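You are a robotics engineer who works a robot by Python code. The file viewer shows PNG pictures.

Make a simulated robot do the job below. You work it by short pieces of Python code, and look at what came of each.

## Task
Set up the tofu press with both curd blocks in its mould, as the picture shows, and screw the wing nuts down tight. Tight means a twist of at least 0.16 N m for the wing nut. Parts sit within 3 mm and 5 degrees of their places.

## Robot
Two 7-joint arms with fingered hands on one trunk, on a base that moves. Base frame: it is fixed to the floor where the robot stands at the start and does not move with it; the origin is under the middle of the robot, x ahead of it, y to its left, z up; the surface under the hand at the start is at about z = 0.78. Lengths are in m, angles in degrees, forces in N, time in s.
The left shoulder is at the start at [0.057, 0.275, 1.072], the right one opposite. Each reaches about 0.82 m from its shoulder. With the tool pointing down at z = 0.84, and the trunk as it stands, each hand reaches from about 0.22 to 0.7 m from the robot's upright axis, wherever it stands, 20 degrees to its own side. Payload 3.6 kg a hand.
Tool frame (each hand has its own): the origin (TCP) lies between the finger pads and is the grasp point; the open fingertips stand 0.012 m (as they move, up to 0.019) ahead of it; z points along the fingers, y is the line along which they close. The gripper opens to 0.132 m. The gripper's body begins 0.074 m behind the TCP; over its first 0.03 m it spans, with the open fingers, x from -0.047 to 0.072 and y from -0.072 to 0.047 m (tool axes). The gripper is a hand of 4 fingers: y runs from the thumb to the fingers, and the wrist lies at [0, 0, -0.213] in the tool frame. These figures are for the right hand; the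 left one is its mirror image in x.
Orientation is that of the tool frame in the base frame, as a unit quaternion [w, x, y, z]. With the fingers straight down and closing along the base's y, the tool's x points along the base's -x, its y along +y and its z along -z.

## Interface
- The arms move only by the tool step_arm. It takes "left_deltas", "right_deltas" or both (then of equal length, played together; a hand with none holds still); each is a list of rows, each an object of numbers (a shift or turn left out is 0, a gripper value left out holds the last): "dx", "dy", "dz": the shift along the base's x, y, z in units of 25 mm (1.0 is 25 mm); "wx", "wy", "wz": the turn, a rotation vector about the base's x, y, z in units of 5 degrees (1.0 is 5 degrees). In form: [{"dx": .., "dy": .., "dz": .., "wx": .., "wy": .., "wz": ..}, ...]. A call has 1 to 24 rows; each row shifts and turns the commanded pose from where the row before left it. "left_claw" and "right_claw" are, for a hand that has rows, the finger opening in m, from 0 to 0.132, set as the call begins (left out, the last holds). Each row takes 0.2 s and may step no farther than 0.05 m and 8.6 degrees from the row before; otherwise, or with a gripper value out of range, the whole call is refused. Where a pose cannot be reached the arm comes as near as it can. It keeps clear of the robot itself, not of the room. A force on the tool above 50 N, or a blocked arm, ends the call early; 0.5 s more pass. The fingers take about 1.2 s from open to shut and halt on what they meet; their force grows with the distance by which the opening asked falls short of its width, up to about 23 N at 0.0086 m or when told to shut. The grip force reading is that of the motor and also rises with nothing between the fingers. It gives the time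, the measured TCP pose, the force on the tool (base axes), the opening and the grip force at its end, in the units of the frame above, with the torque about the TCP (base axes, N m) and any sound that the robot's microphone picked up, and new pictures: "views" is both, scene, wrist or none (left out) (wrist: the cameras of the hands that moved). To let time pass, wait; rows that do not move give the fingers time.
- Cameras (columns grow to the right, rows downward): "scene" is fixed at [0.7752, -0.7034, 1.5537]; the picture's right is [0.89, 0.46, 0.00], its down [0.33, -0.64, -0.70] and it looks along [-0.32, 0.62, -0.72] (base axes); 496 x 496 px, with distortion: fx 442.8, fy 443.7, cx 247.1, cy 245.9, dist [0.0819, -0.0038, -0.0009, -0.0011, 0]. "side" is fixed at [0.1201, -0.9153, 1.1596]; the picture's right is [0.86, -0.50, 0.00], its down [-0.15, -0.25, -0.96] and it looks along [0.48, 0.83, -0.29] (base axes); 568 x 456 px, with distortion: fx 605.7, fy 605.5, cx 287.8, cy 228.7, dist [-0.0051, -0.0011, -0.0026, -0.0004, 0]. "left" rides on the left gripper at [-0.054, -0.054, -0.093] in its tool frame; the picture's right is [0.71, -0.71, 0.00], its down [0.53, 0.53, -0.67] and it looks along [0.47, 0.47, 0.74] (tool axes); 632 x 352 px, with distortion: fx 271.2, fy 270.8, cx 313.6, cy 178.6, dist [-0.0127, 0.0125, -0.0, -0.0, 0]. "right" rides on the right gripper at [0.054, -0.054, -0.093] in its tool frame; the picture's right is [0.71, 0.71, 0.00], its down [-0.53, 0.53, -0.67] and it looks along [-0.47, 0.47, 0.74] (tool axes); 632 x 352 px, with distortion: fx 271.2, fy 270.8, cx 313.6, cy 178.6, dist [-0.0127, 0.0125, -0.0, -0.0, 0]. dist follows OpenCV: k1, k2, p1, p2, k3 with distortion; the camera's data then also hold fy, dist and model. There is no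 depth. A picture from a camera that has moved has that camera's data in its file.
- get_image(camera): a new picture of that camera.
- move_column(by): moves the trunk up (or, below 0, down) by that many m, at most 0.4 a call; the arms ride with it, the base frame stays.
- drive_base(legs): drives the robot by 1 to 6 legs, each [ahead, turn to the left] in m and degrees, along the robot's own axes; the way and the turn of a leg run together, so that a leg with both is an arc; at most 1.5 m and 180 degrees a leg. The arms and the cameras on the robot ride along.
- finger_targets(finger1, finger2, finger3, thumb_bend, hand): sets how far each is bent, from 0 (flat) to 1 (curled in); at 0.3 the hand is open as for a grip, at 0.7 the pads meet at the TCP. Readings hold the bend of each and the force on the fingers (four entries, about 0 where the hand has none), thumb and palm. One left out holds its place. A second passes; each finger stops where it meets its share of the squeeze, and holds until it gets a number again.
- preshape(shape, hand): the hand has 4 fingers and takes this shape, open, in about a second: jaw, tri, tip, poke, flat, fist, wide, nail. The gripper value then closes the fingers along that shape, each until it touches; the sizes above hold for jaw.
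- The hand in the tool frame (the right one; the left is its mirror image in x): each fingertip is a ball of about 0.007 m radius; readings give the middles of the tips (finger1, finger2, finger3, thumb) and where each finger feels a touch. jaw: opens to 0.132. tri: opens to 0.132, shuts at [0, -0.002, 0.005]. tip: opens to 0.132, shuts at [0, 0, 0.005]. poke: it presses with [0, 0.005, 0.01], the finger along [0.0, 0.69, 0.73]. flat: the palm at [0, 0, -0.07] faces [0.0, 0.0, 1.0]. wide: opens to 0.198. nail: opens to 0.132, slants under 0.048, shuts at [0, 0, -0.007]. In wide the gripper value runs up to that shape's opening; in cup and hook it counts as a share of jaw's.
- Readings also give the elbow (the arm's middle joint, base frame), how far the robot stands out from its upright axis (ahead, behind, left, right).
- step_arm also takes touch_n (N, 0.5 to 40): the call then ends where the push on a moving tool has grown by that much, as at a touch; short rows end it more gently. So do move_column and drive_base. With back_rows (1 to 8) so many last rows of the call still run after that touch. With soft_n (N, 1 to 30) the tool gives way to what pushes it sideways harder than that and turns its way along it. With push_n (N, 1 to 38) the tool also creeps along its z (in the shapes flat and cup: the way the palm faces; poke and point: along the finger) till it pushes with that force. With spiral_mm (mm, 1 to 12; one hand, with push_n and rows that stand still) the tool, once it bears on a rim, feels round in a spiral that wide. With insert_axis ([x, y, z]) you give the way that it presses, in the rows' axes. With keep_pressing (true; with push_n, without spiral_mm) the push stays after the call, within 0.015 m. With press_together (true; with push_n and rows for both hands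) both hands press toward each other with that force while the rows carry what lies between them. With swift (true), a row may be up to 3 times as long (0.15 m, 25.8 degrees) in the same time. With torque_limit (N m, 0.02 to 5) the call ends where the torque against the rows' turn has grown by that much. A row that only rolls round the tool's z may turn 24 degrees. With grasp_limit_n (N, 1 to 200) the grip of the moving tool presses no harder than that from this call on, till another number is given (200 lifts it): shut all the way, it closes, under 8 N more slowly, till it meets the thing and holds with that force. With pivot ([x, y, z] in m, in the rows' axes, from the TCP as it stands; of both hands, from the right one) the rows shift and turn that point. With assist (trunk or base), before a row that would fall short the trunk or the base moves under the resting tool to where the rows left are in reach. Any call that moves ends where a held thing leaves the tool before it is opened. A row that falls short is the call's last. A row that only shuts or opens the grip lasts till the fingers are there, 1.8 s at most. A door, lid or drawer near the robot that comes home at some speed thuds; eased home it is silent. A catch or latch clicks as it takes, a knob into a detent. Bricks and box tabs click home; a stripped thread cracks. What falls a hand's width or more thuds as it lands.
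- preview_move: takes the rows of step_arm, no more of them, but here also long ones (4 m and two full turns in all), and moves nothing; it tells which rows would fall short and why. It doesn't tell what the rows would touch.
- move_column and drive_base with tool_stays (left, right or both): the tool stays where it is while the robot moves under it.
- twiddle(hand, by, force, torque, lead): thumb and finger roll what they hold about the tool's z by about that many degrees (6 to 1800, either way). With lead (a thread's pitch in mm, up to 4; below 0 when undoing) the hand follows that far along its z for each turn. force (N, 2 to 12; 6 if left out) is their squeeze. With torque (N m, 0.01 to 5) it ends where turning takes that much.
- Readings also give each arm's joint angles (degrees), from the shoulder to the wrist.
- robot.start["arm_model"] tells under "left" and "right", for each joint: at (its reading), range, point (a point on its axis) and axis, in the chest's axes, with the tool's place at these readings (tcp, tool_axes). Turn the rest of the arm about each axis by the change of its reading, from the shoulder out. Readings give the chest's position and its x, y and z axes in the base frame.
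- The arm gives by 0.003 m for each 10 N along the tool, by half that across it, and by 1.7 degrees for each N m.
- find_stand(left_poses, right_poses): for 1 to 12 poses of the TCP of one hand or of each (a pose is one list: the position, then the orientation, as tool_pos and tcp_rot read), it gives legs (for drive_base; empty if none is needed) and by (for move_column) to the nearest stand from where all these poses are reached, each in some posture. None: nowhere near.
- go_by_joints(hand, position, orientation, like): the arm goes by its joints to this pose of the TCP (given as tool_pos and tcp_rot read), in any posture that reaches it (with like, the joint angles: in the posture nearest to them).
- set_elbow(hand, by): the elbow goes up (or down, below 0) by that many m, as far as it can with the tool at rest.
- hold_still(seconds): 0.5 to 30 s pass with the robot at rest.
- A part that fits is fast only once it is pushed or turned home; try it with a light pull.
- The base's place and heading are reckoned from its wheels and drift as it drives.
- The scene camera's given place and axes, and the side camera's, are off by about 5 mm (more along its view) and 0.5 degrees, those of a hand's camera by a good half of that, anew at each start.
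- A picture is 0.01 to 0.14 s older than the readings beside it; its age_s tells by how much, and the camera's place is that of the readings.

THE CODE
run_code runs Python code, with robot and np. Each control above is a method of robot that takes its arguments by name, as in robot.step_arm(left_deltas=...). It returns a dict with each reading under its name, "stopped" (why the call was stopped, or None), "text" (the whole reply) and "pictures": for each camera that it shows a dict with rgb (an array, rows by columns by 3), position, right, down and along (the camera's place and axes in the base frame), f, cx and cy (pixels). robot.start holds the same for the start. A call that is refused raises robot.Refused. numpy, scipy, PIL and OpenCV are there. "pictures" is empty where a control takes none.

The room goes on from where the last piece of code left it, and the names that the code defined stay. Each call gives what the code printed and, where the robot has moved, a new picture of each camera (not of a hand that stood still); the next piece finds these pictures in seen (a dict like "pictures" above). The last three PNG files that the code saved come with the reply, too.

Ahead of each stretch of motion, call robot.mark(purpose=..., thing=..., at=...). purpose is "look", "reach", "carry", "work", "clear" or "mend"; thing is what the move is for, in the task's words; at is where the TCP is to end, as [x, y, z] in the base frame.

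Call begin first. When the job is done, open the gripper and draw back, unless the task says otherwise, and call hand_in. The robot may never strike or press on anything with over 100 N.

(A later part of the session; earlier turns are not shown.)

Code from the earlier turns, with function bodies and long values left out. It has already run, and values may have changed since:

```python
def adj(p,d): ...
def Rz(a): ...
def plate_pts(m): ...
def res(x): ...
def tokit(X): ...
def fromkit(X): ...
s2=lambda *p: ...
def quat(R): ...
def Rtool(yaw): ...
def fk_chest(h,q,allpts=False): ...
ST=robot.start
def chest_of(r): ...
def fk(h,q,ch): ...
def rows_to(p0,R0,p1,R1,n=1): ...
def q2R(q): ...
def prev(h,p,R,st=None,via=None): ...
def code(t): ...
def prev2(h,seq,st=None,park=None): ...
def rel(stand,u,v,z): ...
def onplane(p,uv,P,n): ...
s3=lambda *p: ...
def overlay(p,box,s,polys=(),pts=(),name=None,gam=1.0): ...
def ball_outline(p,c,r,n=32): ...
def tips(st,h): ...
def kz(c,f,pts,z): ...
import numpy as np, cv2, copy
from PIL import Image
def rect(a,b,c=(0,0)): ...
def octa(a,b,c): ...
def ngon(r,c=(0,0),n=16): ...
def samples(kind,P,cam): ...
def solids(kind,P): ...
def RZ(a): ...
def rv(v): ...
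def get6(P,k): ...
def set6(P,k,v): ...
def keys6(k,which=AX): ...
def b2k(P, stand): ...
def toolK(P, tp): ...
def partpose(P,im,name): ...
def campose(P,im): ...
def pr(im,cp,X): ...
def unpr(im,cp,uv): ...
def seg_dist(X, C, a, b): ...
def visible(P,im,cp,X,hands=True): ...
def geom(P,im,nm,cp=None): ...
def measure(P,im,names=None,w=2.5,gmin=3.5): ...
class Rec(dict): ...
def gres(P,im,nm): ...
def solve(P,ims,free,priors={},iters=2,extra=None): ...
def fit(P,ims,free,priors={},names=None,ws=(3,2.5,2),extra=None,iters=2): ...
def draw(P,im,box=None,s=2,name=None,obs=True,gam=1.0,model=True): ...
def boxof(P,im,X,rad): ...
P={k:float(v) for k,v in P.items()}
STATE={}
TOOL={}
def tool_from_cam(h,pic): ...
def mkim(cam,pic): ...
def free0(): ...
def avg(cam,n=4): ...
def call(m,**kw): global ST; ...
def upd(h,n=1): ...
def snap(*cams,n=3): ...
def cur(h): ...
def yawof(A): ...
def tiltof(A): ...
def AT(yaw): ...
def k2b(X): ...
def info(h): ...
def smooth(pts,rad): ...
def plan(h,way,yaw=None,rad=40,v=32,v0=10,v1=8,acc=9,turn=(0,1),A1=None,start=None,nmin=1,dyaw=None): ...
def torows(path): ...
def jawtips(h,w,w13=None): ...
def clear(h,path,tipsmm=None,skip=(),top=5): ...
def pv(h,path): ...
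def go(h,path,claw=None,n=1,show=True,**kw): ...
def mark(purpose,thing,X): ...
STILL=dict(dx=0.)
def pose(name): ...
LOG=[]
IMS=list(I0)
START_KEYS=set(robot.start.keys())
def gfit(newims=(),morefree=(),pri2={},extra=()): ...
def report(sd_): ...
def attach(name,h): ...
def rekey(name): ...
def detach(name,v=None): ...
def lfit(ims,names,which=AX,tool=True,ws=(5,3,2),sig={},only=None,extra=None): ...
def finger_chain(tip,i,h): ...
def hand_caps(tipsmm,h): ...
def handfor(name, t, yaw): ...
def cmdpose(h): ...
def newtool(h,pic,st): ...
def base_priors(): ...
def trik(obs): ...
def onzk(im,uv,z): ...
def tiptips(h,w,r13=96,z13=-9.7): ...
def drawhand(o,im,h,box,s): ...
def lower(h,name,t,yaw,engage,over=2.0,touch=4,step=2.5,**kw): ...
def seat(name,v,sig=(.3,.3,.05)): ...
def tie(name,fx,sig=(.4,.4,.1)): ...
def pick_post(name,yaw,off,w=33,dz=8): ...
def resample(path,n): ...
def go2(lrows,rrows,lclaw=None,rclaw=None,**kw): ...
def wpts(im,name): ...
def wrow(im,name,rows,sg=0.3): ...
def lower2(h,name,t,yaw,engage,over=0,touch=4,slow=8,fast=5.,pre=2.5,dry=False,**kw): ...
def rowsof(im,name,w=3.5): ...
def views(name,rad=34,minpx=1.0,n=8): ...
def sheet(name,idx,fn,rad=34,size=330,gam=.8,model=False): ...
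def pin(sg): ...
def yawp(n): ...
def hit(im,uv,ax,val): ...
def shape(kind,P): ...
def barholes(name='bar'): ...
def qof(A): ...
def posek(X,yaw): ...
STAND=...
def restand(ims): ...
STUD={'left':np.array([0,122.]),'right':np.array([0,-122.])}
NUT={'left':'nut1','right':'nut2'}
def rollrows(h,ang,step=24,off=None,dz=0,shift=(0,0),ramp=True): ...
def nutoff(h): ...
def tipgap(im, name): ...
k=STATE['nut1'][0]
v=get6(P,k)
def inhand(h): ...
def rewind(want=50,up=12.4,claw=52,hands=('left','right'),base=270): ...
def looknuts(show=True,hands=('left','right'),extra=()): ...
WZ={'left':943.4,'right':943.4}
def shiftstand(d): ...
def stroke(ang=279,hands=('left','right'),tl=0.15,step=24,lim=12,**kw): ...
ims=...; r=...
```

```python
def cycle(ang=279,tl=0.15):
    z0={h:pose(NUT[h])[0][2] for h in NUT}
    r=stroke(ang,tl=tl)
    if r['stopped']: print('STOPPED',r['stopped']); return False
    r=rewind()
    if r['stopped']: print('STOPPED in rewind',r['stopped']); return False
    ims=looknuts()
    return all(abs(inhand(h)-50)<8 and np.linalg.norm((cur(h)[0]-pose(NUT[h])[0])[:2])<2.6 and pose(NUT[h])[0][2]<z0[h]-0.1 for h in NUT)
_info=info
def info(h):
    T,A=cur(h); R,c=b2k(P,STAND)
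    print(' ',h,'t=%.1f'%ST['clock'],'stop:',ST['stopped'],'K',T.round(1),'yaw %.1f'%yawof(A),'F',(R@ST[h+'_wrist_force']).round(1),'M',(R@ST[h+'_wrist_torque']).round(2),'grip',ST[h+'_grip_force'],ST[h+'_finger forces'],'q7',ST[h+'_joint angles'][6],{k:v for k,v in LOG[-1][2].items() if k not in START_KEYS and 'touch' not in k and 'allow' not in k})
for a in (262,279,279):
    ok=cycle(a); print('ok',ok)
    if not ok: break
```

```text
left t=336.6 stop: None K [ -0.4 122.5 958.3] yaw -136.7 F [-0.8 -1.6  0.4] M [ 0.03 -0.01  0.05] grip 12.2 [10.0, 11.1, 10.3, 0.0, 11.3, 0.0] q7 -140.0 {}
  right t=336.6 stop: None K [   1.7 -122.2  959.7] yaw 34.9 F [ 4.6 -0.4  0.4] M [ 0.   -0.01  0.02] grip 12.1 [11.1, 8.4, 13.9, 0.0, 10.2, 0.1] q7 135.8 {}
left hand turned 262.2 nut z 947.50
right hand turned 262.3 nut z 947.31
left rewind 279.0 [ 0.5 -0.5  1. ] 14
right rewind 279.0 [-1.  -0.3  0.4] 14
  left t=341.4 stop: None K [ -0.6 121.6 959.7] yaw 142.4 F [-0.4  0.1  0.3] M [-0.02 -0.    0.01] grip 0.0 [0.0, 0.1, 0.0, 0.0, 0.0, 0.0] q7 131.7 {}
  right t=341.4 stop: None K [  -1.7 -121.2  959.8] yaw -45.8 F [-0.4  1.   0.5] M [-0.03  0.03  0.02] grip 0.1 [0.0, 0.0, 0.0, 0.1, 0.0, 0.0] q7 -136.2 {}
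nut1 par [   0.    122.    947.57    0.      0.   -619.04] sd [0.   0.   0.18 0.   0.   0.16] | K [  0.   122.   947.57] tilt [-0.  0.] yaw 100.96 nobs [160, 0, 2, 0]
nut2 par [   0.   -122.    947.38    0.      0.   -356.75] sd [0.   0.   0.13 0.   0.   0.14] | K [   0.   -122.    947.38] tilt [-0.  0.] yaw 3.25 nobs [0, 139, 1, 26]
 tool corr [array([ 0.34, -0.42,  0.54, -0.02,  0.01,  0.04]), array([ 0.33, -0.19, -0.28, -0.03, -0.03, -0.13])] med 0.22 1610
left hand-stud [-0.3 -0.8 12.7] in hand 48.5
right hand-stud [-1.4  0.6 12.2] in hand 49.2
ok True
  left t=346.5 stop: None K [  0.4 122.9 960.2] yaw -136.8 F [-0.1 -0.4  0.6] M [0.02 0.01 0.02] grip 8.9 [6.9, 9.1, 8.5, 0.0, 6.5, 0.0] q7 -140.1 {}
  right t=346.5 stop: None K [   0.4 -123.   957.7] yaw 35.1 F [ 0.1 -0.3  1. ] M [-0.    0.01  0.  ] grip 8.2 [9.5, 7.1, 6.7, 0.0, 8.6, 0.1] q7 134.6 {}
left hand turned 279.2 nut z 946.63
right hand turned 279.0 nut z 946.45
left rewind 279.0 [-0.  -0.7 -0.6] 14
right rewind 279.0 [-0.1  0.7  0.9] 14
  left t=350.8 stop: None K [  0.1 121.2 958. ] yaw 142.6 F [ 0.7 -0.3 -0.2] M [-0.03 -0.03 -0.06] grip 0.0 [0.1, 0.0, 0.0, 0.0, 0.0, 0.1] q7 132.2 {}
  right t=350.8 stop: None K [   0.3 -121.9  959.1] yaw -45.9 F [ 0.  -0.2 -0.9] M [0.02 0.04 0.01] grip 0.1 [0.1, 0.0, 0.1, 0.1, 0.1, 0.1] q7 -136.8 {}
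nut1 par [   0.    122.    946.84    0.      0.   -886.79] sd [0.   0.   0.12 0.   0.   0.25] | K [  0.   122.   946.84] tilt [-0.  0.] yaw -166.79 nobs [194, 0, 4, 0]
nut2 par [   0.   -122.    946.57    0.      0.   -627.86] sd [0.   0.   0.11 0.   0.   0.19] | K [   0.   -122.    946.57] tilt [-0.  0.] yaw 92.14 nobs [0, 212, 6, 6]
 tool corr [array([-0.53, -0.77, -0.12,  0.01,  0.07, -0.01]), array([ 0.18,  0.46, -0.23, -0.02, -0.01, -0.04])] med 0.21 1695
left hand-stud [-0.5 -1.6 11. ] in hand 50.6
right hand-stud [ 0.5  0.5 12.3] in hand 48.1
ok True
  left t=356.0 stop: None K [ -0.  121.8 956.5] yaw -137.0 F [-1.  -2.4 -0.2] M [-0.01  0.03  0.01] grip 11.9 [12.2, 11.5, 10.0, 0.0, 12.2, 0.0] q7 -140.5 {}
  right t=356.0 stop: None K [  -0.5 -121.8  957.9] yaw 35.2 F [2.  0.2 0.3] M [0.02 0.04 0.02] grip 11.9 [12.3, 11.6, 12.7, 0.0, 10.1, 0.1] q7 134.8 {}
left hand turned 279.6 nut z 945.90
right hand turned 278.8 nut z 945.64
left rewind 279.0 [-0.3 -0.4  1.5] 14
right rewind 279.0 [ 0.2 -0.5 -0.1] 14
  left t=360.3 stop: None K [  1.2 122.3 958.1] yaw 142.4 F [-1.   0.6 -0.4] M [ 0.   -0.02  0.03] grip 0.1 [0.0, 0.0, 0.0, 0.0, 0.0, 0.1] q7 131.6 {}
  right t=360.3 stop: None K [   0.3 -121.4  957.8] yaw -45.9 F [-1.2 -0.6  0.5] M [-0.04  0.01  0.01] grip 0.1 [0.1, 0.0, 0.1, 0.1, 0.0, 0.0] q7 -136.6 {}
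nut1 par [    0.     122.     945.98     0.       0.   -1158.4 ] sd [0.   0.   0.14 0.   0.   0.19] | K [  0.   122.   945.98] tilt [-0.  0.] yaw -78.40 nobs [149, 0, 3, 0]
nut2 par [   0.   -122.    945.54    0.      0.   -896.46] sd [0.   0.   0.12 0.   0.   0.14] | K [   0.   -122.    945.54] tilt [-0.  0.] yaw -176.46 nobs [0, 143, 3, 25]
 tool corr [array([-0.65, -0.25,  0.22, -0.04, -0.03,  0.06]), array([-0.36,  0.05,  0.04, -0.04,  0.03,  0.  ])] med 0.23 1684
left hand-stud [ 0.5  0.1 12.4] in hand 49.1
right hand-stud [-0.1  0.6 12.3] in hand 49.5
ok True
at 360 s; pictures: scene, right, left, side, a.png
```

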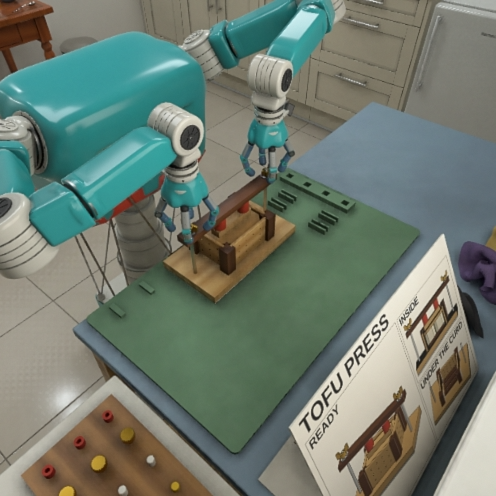

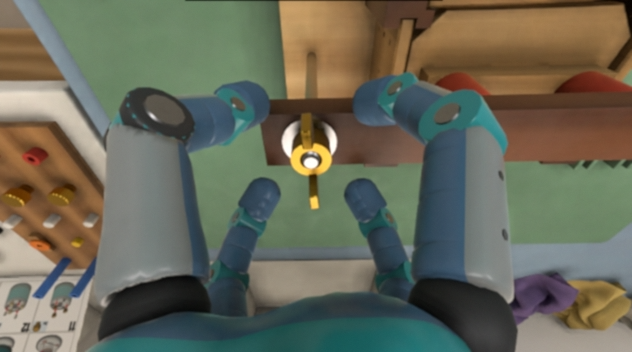

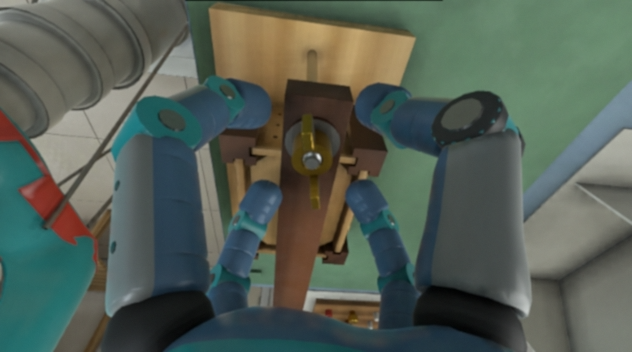

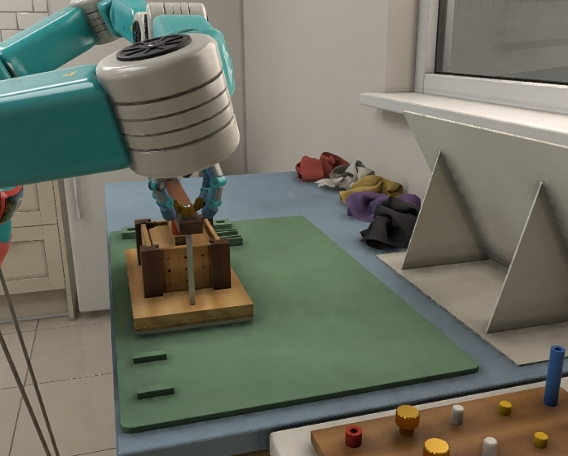

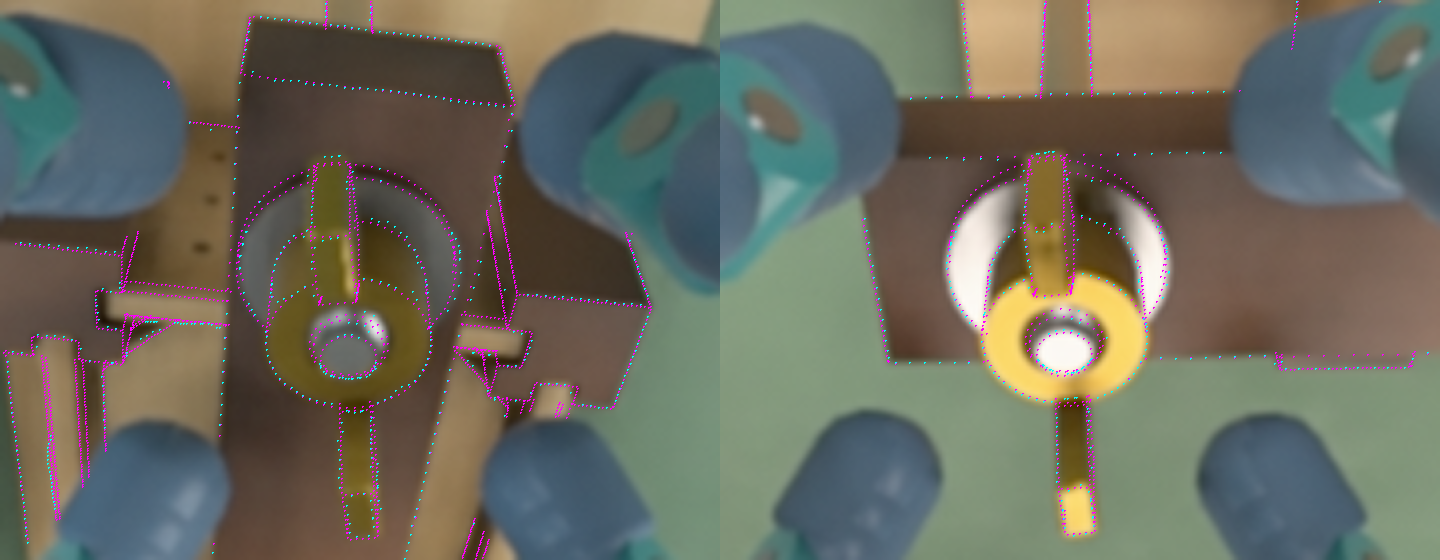

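```python
WZ={'left':943.8,'right':943.8}
def stroke(ang=279,hands=('left','right'),tl=0.15,step=24,lim=12,close=True,**kw):
    rows={}; y0={}; ih={}
    for h in hands:
        T,A=cur(h); y0[h]=yawof(A); ih[h]=inhand(h); d=STUD[h]-T[:2]; a=ang[h] if isinstance(ang,dict) else ang
        dz=min(0,max(-1.25*a/360,WZ[h]+12.6-T[2]))
        rows[h]=([STILL] if close else [])+rollrows(h,-a,step,None,dz=dz,shift=d*(0.6 if close else 0))
    c=0 if close else None
    if close: kw['grasp_limit_n']=lim
    if len(hands)==2: r=go2(rows['left'],rows['right'],lclaw=c,rclaw=c,torque_limit=tl,**kw)
    else: r=go(hands[0],rows[hands[0]],claw=c,torque_limit=tl,**kw)
    for h in hands:
        a=(y0[h]-yawof(cur(h)[1])+10)%360-10; turn=max(0,a-(59-ih[h])); v=get6(P,STATE[NUT[h]][0]); v[5]-=turn; v[2]-=1.25*turn/360; detach(NUT[h],v); print(h,'hand turned %.1f'%a,'nut z %.2f'%v[2])
    return r
ok=cycle(279); print(ok)
if ok:
    r=stroke(279,step=16,tl=0.13)
    g=robot.get_image(camera='side'); print([k for k in g.keys()])
```

```text
left t=363.8 stop: stopped in row 6 (right hand): the torque grew by the amount asked; the commanded pose is now the measured one K [  0.9 123.5 957.4] yaw 71.4 F [-0.6  0.3  0.8] M [-0.01  0.01 -0.18] grip 11.7 [11.7, 13.8, 14.1, 0.0, 10.6, 0.0] q7 63.2 {'stopped in row 6 (right hand)': 'the torque grew by the amount asked; the commanded pose is now the measured one'}
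  right t=363.8 stop: stopped in row 6 (right hand): the torque grew by the amount asked; the commanded pose is now the measured one K [  -1.1 -121.2  957.1] yaw -116.5 F [ 2.1 -0.5  0.6] M [-0.03  0.   -0.15] grip 12.0 [13.8, 9.8, 13.7, 0.0, 8.3, 0.0] q7 -67.3 {'stopped in row 6 (right hand)': 'the torque grew by the amount asked; the commanded pose is now the measured one'}
left hand turned 71.0 nut z 945.77
right hand turned 70.6 nut z 945.32
STOPPED stopped in row 6 (right hand): the torque grew by the amount asked; the commanded pose is now the measured one
False
at 364 s; pictures: scene, right, left, side
```

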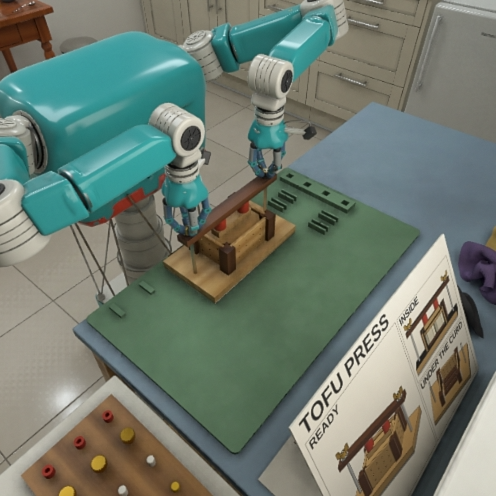

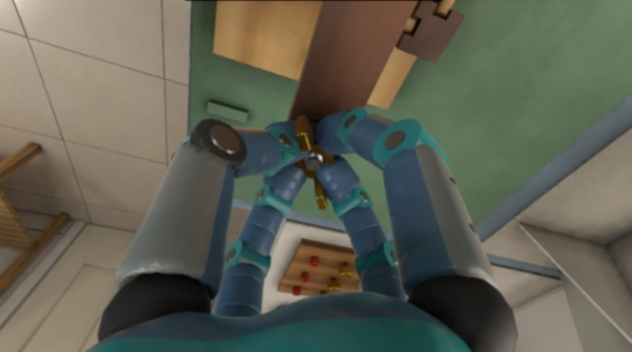

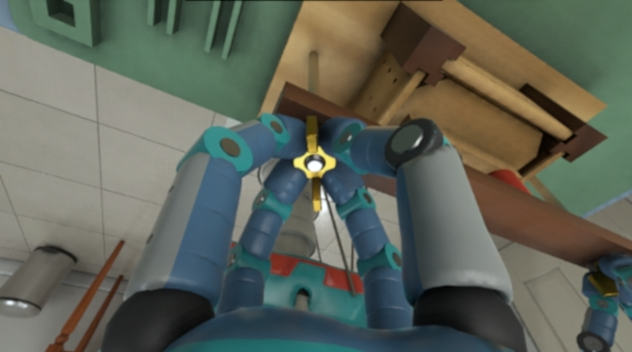

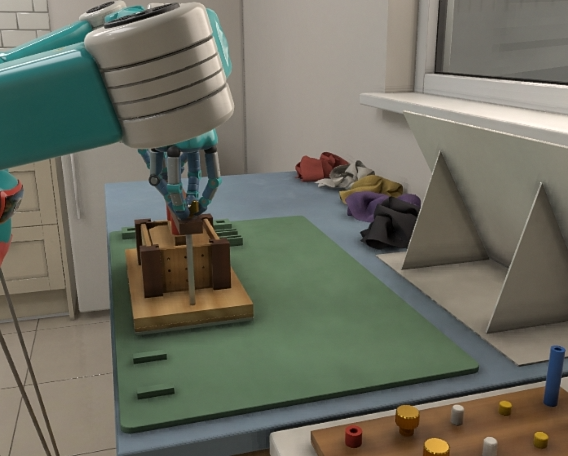

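```python
g=robot.get_image(camera='side'); print([k for k in g.keys()]); print(g['text'][:400])
print(LOG[-1][2]['text'])
ims=looknuts()
draw(P,ims[3],boxof(P,ims[3],np.array([0,-122,950.]),40),14,'c.png',gam=.6,obs=False)
draw(P,ims[2],boxof(P,ims[2],np.array([0,0,930.]),160),5,'b.png',gam=.7,obs=False)
```

```text
['stopped', 'text', 'taken', 'pictures']
taken
clock: 363.8
left_tool_pos: [0.4467, 0.0558, 0.9568]
left_tcp_rot: [-0.002, -0.487, 0.874, 0.0]
left_wrist_force: [-0.5, 0.4, 0.8]
left_wrist_torque: [-0.01, 0.01, -0.18]
left_gripper_width: 0.0135
left_grip_force: 11.7
left_shape: jaw
left_bend: [0.67, 0.67, 0.66, 0.65]
left_finger forces: [11.7, 13.8, 14.1, 0.0, 10.6, 0.0]
left_fingertips: [[-0.0118, 0.0001, 0.0046], [0.0001, 0.0128, 0.0055], [0.0128, 0.0009, 0.0058], [-0.0006, -0.0133, 0.0039]]
left_touch: [[-0.008, 0.0013, 0.0052], [0.001, 0.0089, 0.0054], [0.0101, -0.0007, 0.0059], [0.0004, -0.0094, 0.0038]]
left_joint angles: [108.6, 54.2, -79.3, 114.3, -68.7, 85.3, 63.2]
left_elbow: [0.4406, 0.3471, 1.1865]
right_tool_pos: [0.3896, -0.1826, 0.9566]
right_tcp_rot: [-0.001, 0.905, 0.425, -0.002]
right_wrist_force: [1.9, -1.0, 0.6]
right_wrist_torque: [-0.03, 0.01, -0.15]
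right_gripper_width: 0.0113
right_grip_force: 12.0
right_shape: jaw
right_bend: [0.67, 0.68, 0.67, 0.67]
right_finger forces: [13.8, 9.8, 13.7, 0.0, 8.3, 0.0]
right_fingertips: [[0.0121, -0.0001, 0.0048], [-0.0006, 0.0111, 0.0043], [-0.012, 0.0005, 0.0057], [0.0002, -0.0095, 0.004]]
right_touch: [[0.0098, -0.0007, 0.0049], [0.0001, 0.0099, 0.0056], [-0.0082, 0.0007, 0.0059], [0.0002, -0.0071, 0.0042]]
right_joint angles: [98.0, 50.6, -65.7, 114.2, -74.1, 95.5, -67.3]
right_elbow: [0.2779, -0.4461, 1.1352]
left joints allow a turn about the tool's z of: [240.0, -150.0]
right joints allow a turn about the tool's z of: [290.0, -100.0]
trunk travel left (down, up): [-0.324, 0.351]
robot x, y, heading: [0.0467, 0.0228, -13.0]
stands out: [0.482, 0.252, 0.468, 0.464]
chest position: [0.0605, 0.0168, 1.0484]
chest axes: [[0.9714, -0.2236, -0.0796], [0.2243, 0.9745, -0.0001], [0.0775, -0.0178, 0.9968]]
stopped in row 6 (right hand): the torque grew by the amount asked; the commanded pose is now the measured one
nut1 par [    0.     122.     946.14     0.       0.   -1219.41] sd [0.   0.   0.16 0.   0.   0.34] | K [  0.   122.   946.14] tilt [-0.  0.] yaw -139.41 nobs [37, 0, 2, 0]
nut2 par [   0.   -122.    945.35    0.      0.   -958.63] sd [0.   0.   0.16 0.   0.   0.22] | K [   0.   -122.    945.35] tilt [-0.  0.] yaw 121.37 nobs [5, 46, 0, 1]
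 tool corr [array([-0.71, -0.82,  0.09,  0.06,  0.05, -0.06]), array([ 0.6 , -0.57, -0.21, -0.06,  0.04,  0.02])] med 0.18 1222
left hand-stud [ 0.2  0.7 11.4] in hand 59.2
right hand-stud [-0.5  0.3 11.5] in hand 57.9
at 364 s; pictures: a.png, c.png, b.png
```

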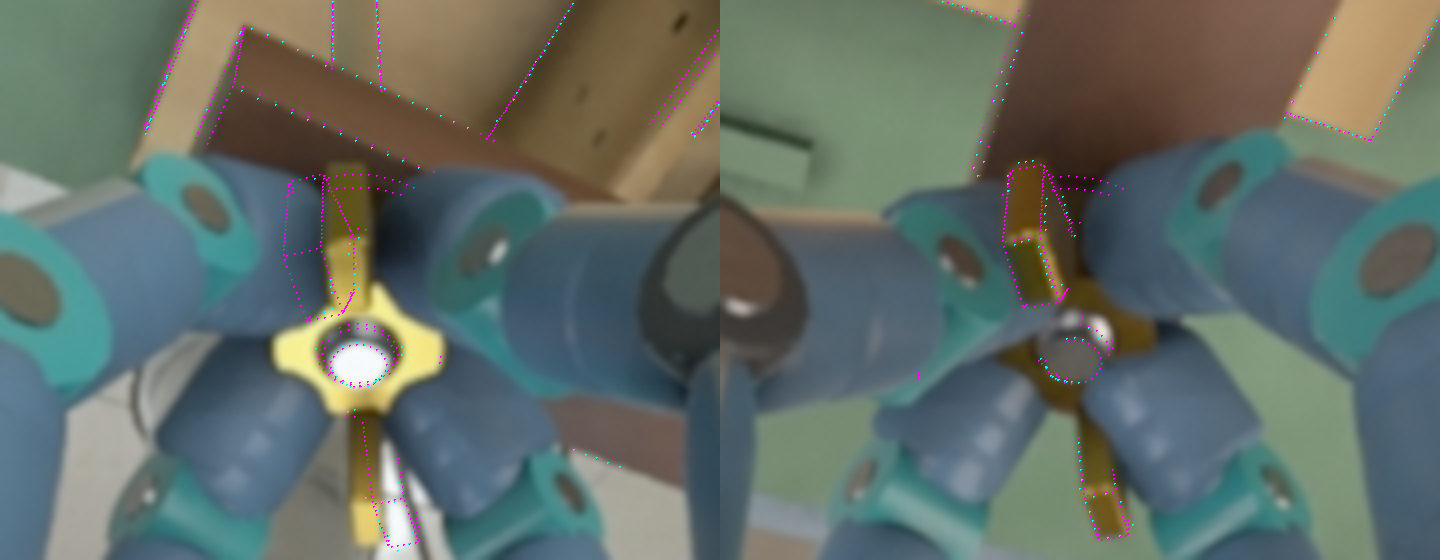

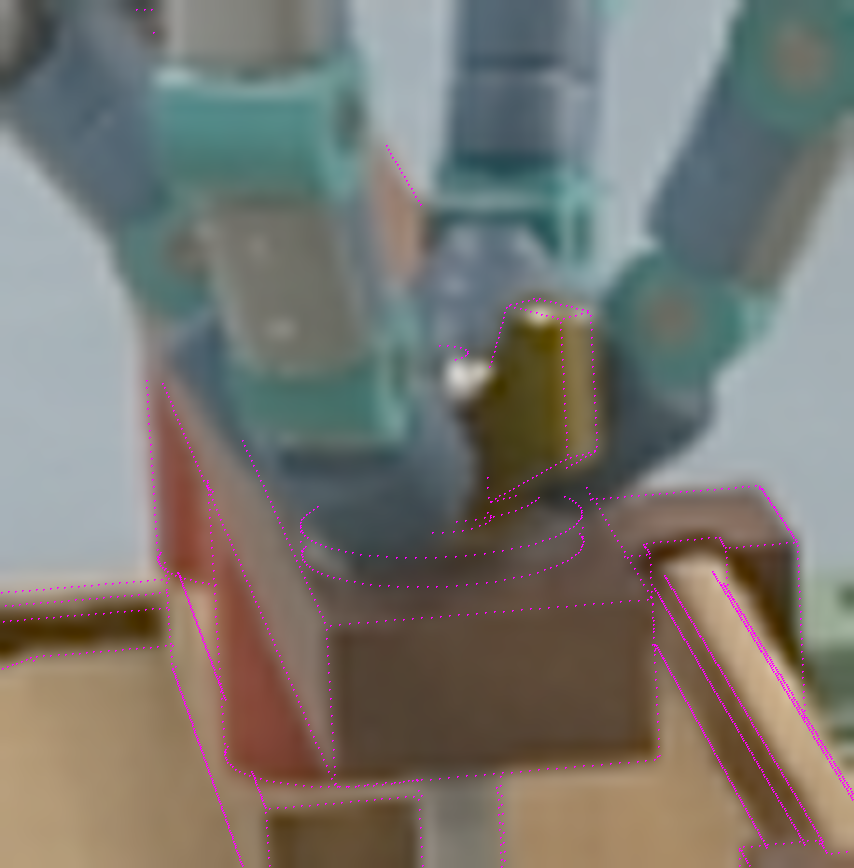

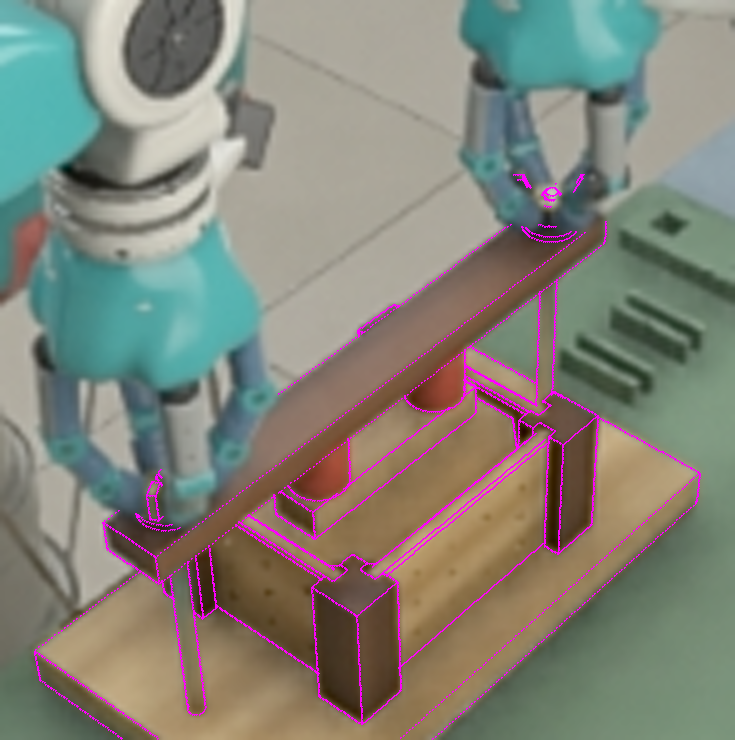

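```python
S=[i for i,im in enumerate(IMS) if im['cam']=='side' and im['state']['nut2'][1] is None and im['state']['nut2'][0]!='nut20']; print(S,[round(P[IMS[i]['state']['nut2'][0]+'.z'],2) for i in S])
tiles=[]
for i in S[:5]:
    im=IMS[i]; b=boxof(P,im,np.array([0,-122,950.]),24); tiles.append(draw(P,im,b,11,gam=.6,model=False))
Image.fromarray(np.vstack([np.hstack(tiles[:3]),np.hstack(tiles[3:5]+[draw(P,IMS[S[4]],b,11,gam=.6,obs=False)])])).save('a.png')
draw(P,IMS[S[3]-3],(270,100,360,190),11,'b.png',gam=.6,obs=False); draw(P,IMS[S[3]-2],(270,100,360,190),11,'c.png',gam=.6,obs=False)
```

```text
[270, 274, 278, 282, 286, 290] [np.float64(949.34), np.float64(948.19), np.float64(947.38), np.float64(946.57), np.float64(945.54), np.float64(945.35)]
at 364 s; pictures: a.png, b.png, c.png
```

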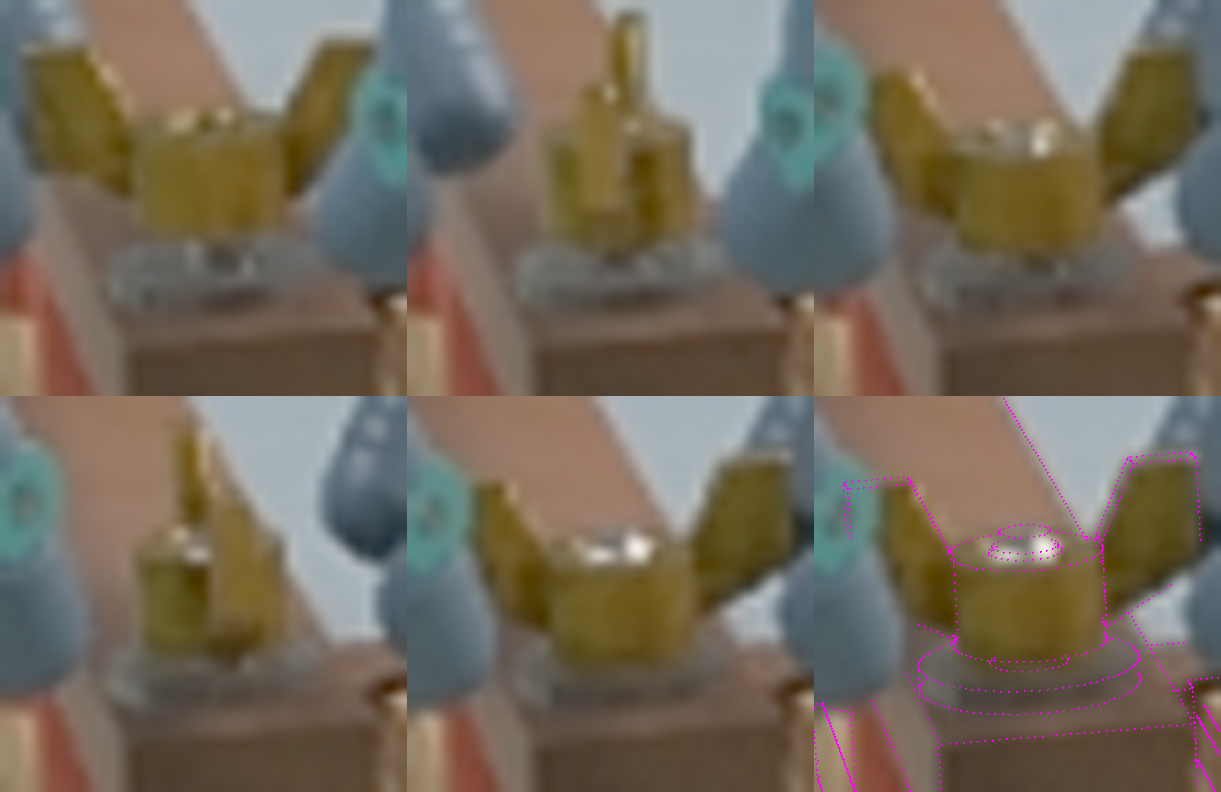

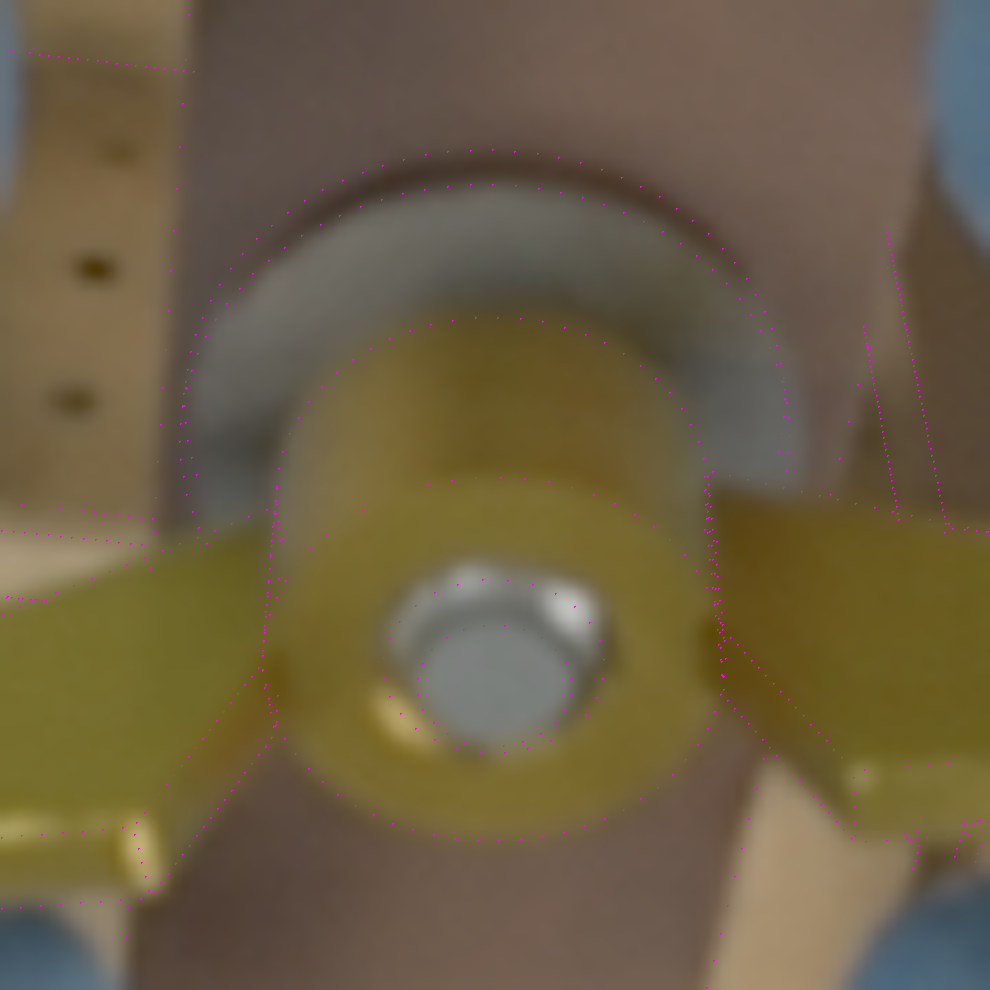

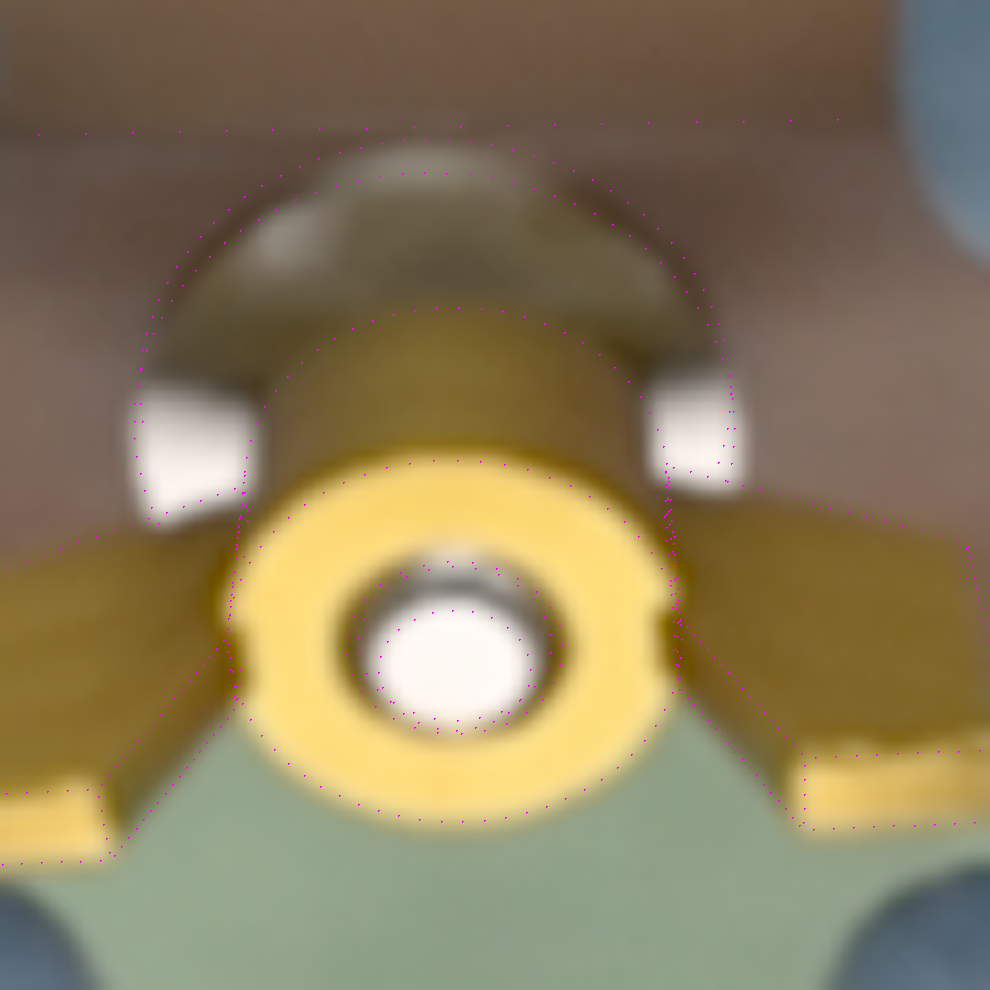

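```python
r=call('hold_still',seconds=0.5); upd('left'); upd('right'); info('left'); info('right')
print({k:v for k,v in r.items() if 'torque' in k or 'force' in k})
```

```text
left t=364.3 stop: None K [  0.7 123.  957.4] yaw 71.2 F [-0.9  3.2  0.6] M [-0.    0.01 -0.23] grip 12.2 [12.3, 14.1, 12.5, 0.0, 9.7, 0.0] q7 63.0 {'left_mean force': [0.49, 1.89, 0.6], 'right_mean force': [0.98, -0.77, 1.19]}
  right t=364.3 stop: None K [  -1.1 -121.   956.5] yaw -117.0 F [-0.2 -0.7  1.8] M [-0.01 -0.   -0.11] grip 12.1 [13.3, 10.1, 13.6, 0.1, 8.3, 0.0] q7 -66.8 {'left_mean force': [0.49, 1.89, 0.6], 'right_mean force': [0.98, -0.77, 1.19]}
{'left_wrist_force': [-0.2, 3.3, 0.6], 'left_mean force': [0.49, 1.89, 0.6], 'left_wrist_torque': [0.0, 0.01, -0.23], 'left_grip_force': 12.2, 'left_finger forces': [12.3, 14.1, 12.5, 0.0, 9.7, 0.0], 'right_wrist_force': [-0.3, -0.6, 1.8], 'right_mean force': [0.98, -0.77, 1.19], 'right_wrist_torque': [-0.01, 0.0, -0.11], 'right_grip_force': 12.1, 'right_finger forces': [13.3, 10.1, 13.6, 0.1, 8.3, 0.0]}
at 364 s; pictures: scene, side
```

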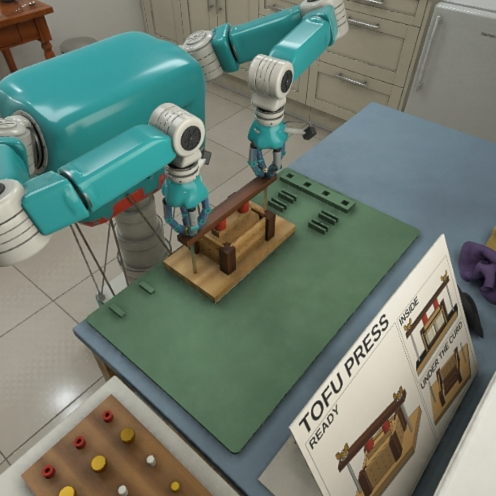

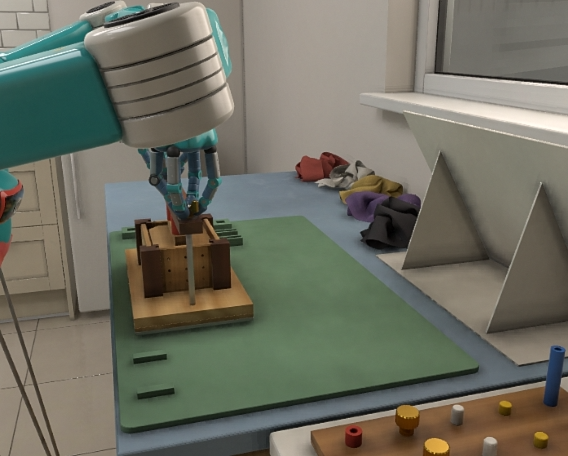

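```python
def nutyaw(h,guess):
    k=detach(NUT[h],get6(P,STATE[NUT[h]][0])); im=snap(h,n=2); best=[]
    v0=get6(P,k); y=yawof(cur(h)[1]); base=v0[5]-inhand(h)
    import io,contextlib
    for g in guess:
        v=v0.copy(); v[5]=base+g; set6(P,k,v)
        with contextlib.redirect_stdout(io.StringIO()): lfit(im,[NUT[h]],which=('rz',),ws=(2.5,1.5,1.2),sig={'rz':8})
        r_=gres(P,im[0],NUT[h]); best.append((-(np.abs(r_)<1).sum(),P[k+'.rz']))
    P[k+'.rz']=min(best)[1]; print(h,'nut yaw %.1f'%(P[k+'.rz']%180),'in hand %.1f'%inhand(h),'hand yaw %.1f'%yawof(cur(h)[1]),best); return im[0]
a=nutyaw('left',(46,52,58)); b=nutyaw('right',(52,58,64))
mark('work','wing nuts',np.array([0,-122,957]))
r=go2(rollrows('left',-12,3,ramp=False),rollrows('right',-8,2,ramp=False),torque_limit=0.45)
a=nutyaw('left',(52,58,64)); b=nutyaw('right',(58,64,70))
Image.fromarray(np.hstack([draw(P,im,(225,75,405,235),4,gam=.75) for im in (a,b)])).save('a.png')
```

```text
left nut yaw 29.7 in hand 48.5 hand yaw 71.1 [(np.int64(-42), np.float64(-1230.3388928567765)), (np.int64(-38), np.float64(-1229.93410147534)), (np.int64(-17), np.float64(-1217.947901316525))]
right nut yaw 120.5 in hand 57.5 hand yaw -117.0 [(np.int64(-11), np.float64(-966.4283478532735)), (np.int64(-26), np.float64(-959.5420606484295)), (np.int64(-22), np.float64(-957.7473231552414))]
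  left t=365.5 stop: None K [  0.5 122.6 957.1] yaw 59.7 F [-0.9  2.2  0. ] M [ 0.    0.04 -0.01] grip 11.3 [11.1, 10.7, 10.8, 0.0, 8.9, 0.0] q7 52.0 {}
  right t=365.5 stop: None K [  -0.8 -121.2  956.5] yaw -124.5 F [ 2.1 -1.7  0.2] M [-0.    0.01  0.2 ] grip 12.1 [12.1, 15.0, 13.5, 0.0, 12.1, 0.0] q7 -59.4 {}
left nut yaw 29.4 in hand 59.8 hand yaw 59.7 [(np.int64(-27), np.float64(-1241.7276420766943)), (np.int64(-41), np.float64(-1230.5260211516497)), (np.int64(-44), np.float64(-1230.5523149765675))]
right nut yaw 120.1 in hand 64.6 hand yaw -124.5 [(np.int64(-20), np.float64(-968.6368930062575)), (np.int64(-23), np.float64(-959.9215640747256)), (np.int64(-22), np.float64(-958.370022930627))]
at 365 s; pictures: scene, right, left, side, a.png
```

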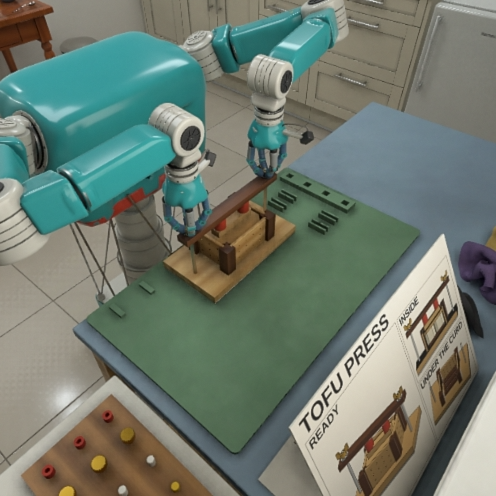

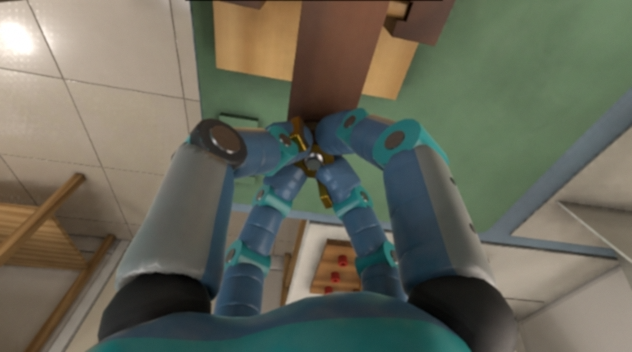

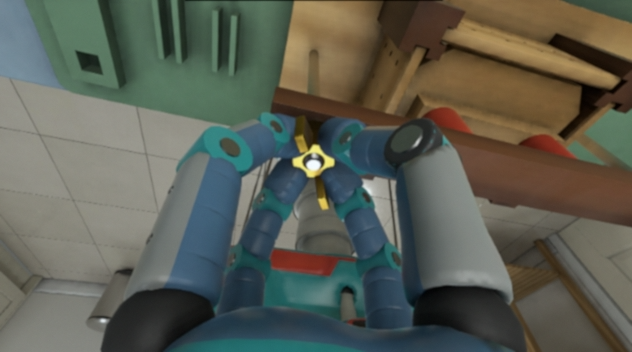

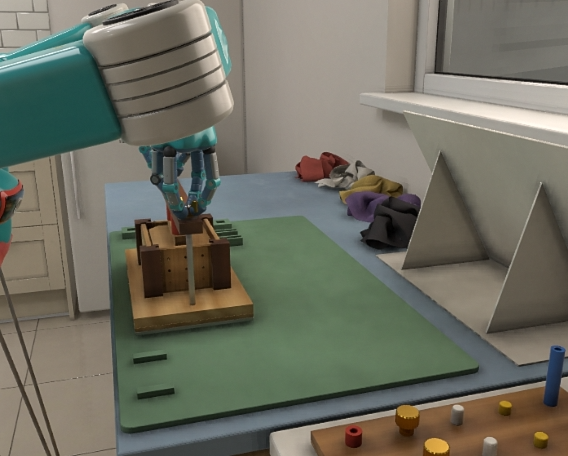

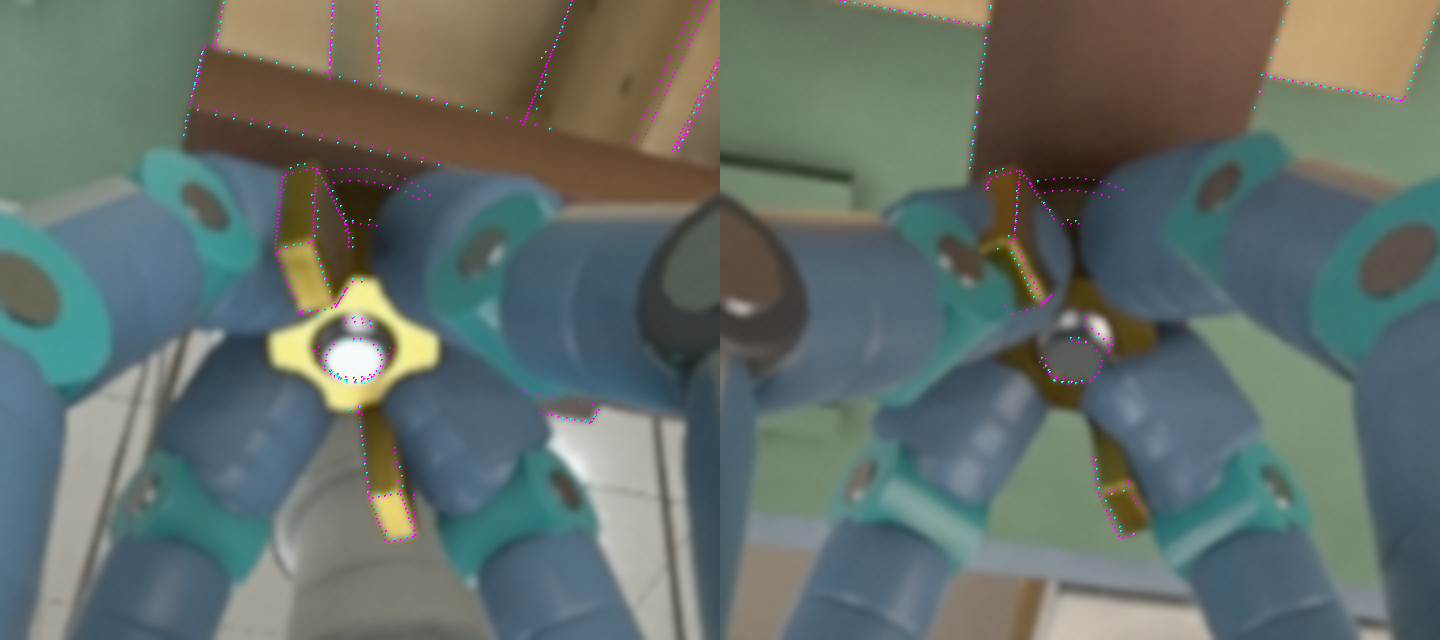

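```python
r=go2(rollrows('left',-8,2,ramp=False),rollrows('right',-1.5,0.4,ramp=False),torque_limit=0.36)
a=nutyaw('left',(60,64,68)); b=nutyaw('right',(62,66,70))
Image.fromarray(np.hstack([draw(P,im,(225,75,405,235),4,gam=.75) for im in (a,b)])).save('a.png')
print([l for l in r['text'].split('\n') if not l.startswith(('left_','right_'))])
```

```text
left t=366.8 stop: None K [  0.2 123.5 957.5] yaw 51.8 F [-0.6 -0.9  0.5] M [-0.03  0.03  0.29] grip 11.5 [14.2, 10.7, 15.6, 0.1, 9.9, 0.1] q7 44.4 {}
  right t=366.8 stop: None K [  -0.7 -120.9  957.3] yaw -125.6 F [ 1.9 -1.1 -0.4] M [0.02 0.03 0.25] grip 12.1 [12.2, 16.3, 13.5, 0.0, 13.3, 0.0] q7 -58.2 {}
left nut yaw 29.5 in hand 67.7 hand yaw 51.8 [(np.int64(-23), np.float64(-1240.6121142846864)), (np.int64(-38), np.float64(-1230.4834083246594)), (np.int64(-39), np.float64(-1230.4549779657632))]
right nut yaw 120.0 in hand 65.7 hand yaw -125.6 [(np.int64(-23), np.float64(-960.5710737857332)), (np.int64(-25), np.float64(-959.9566321824251)), (np.int64(-18), np.float64(-958.111126523702))]
['clock: 366.8', "left joints allow a turn about the tool's z of: [220.0, -170.0]", "right joints allow a turn about the tool's z of: [280.0, -110.0]", 'trunk travel left (down, up): [-0.324, 0.351]', 'robot x, y, heading: [0.0467, 0.0228, -13.0]', 'stands out: [0.492, 0.252, 0.466, 0.464]', 'chest position: [0.0609, 0.0165, 1.0483]', 'chest axes: [[0.9714, -0.2236, -0.0801], [0.2243, 0.9745, 0.0002], [0.078, -0.0181, 0.9968]]']
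at 367 s; pictures: scene, left, side, a.png
```

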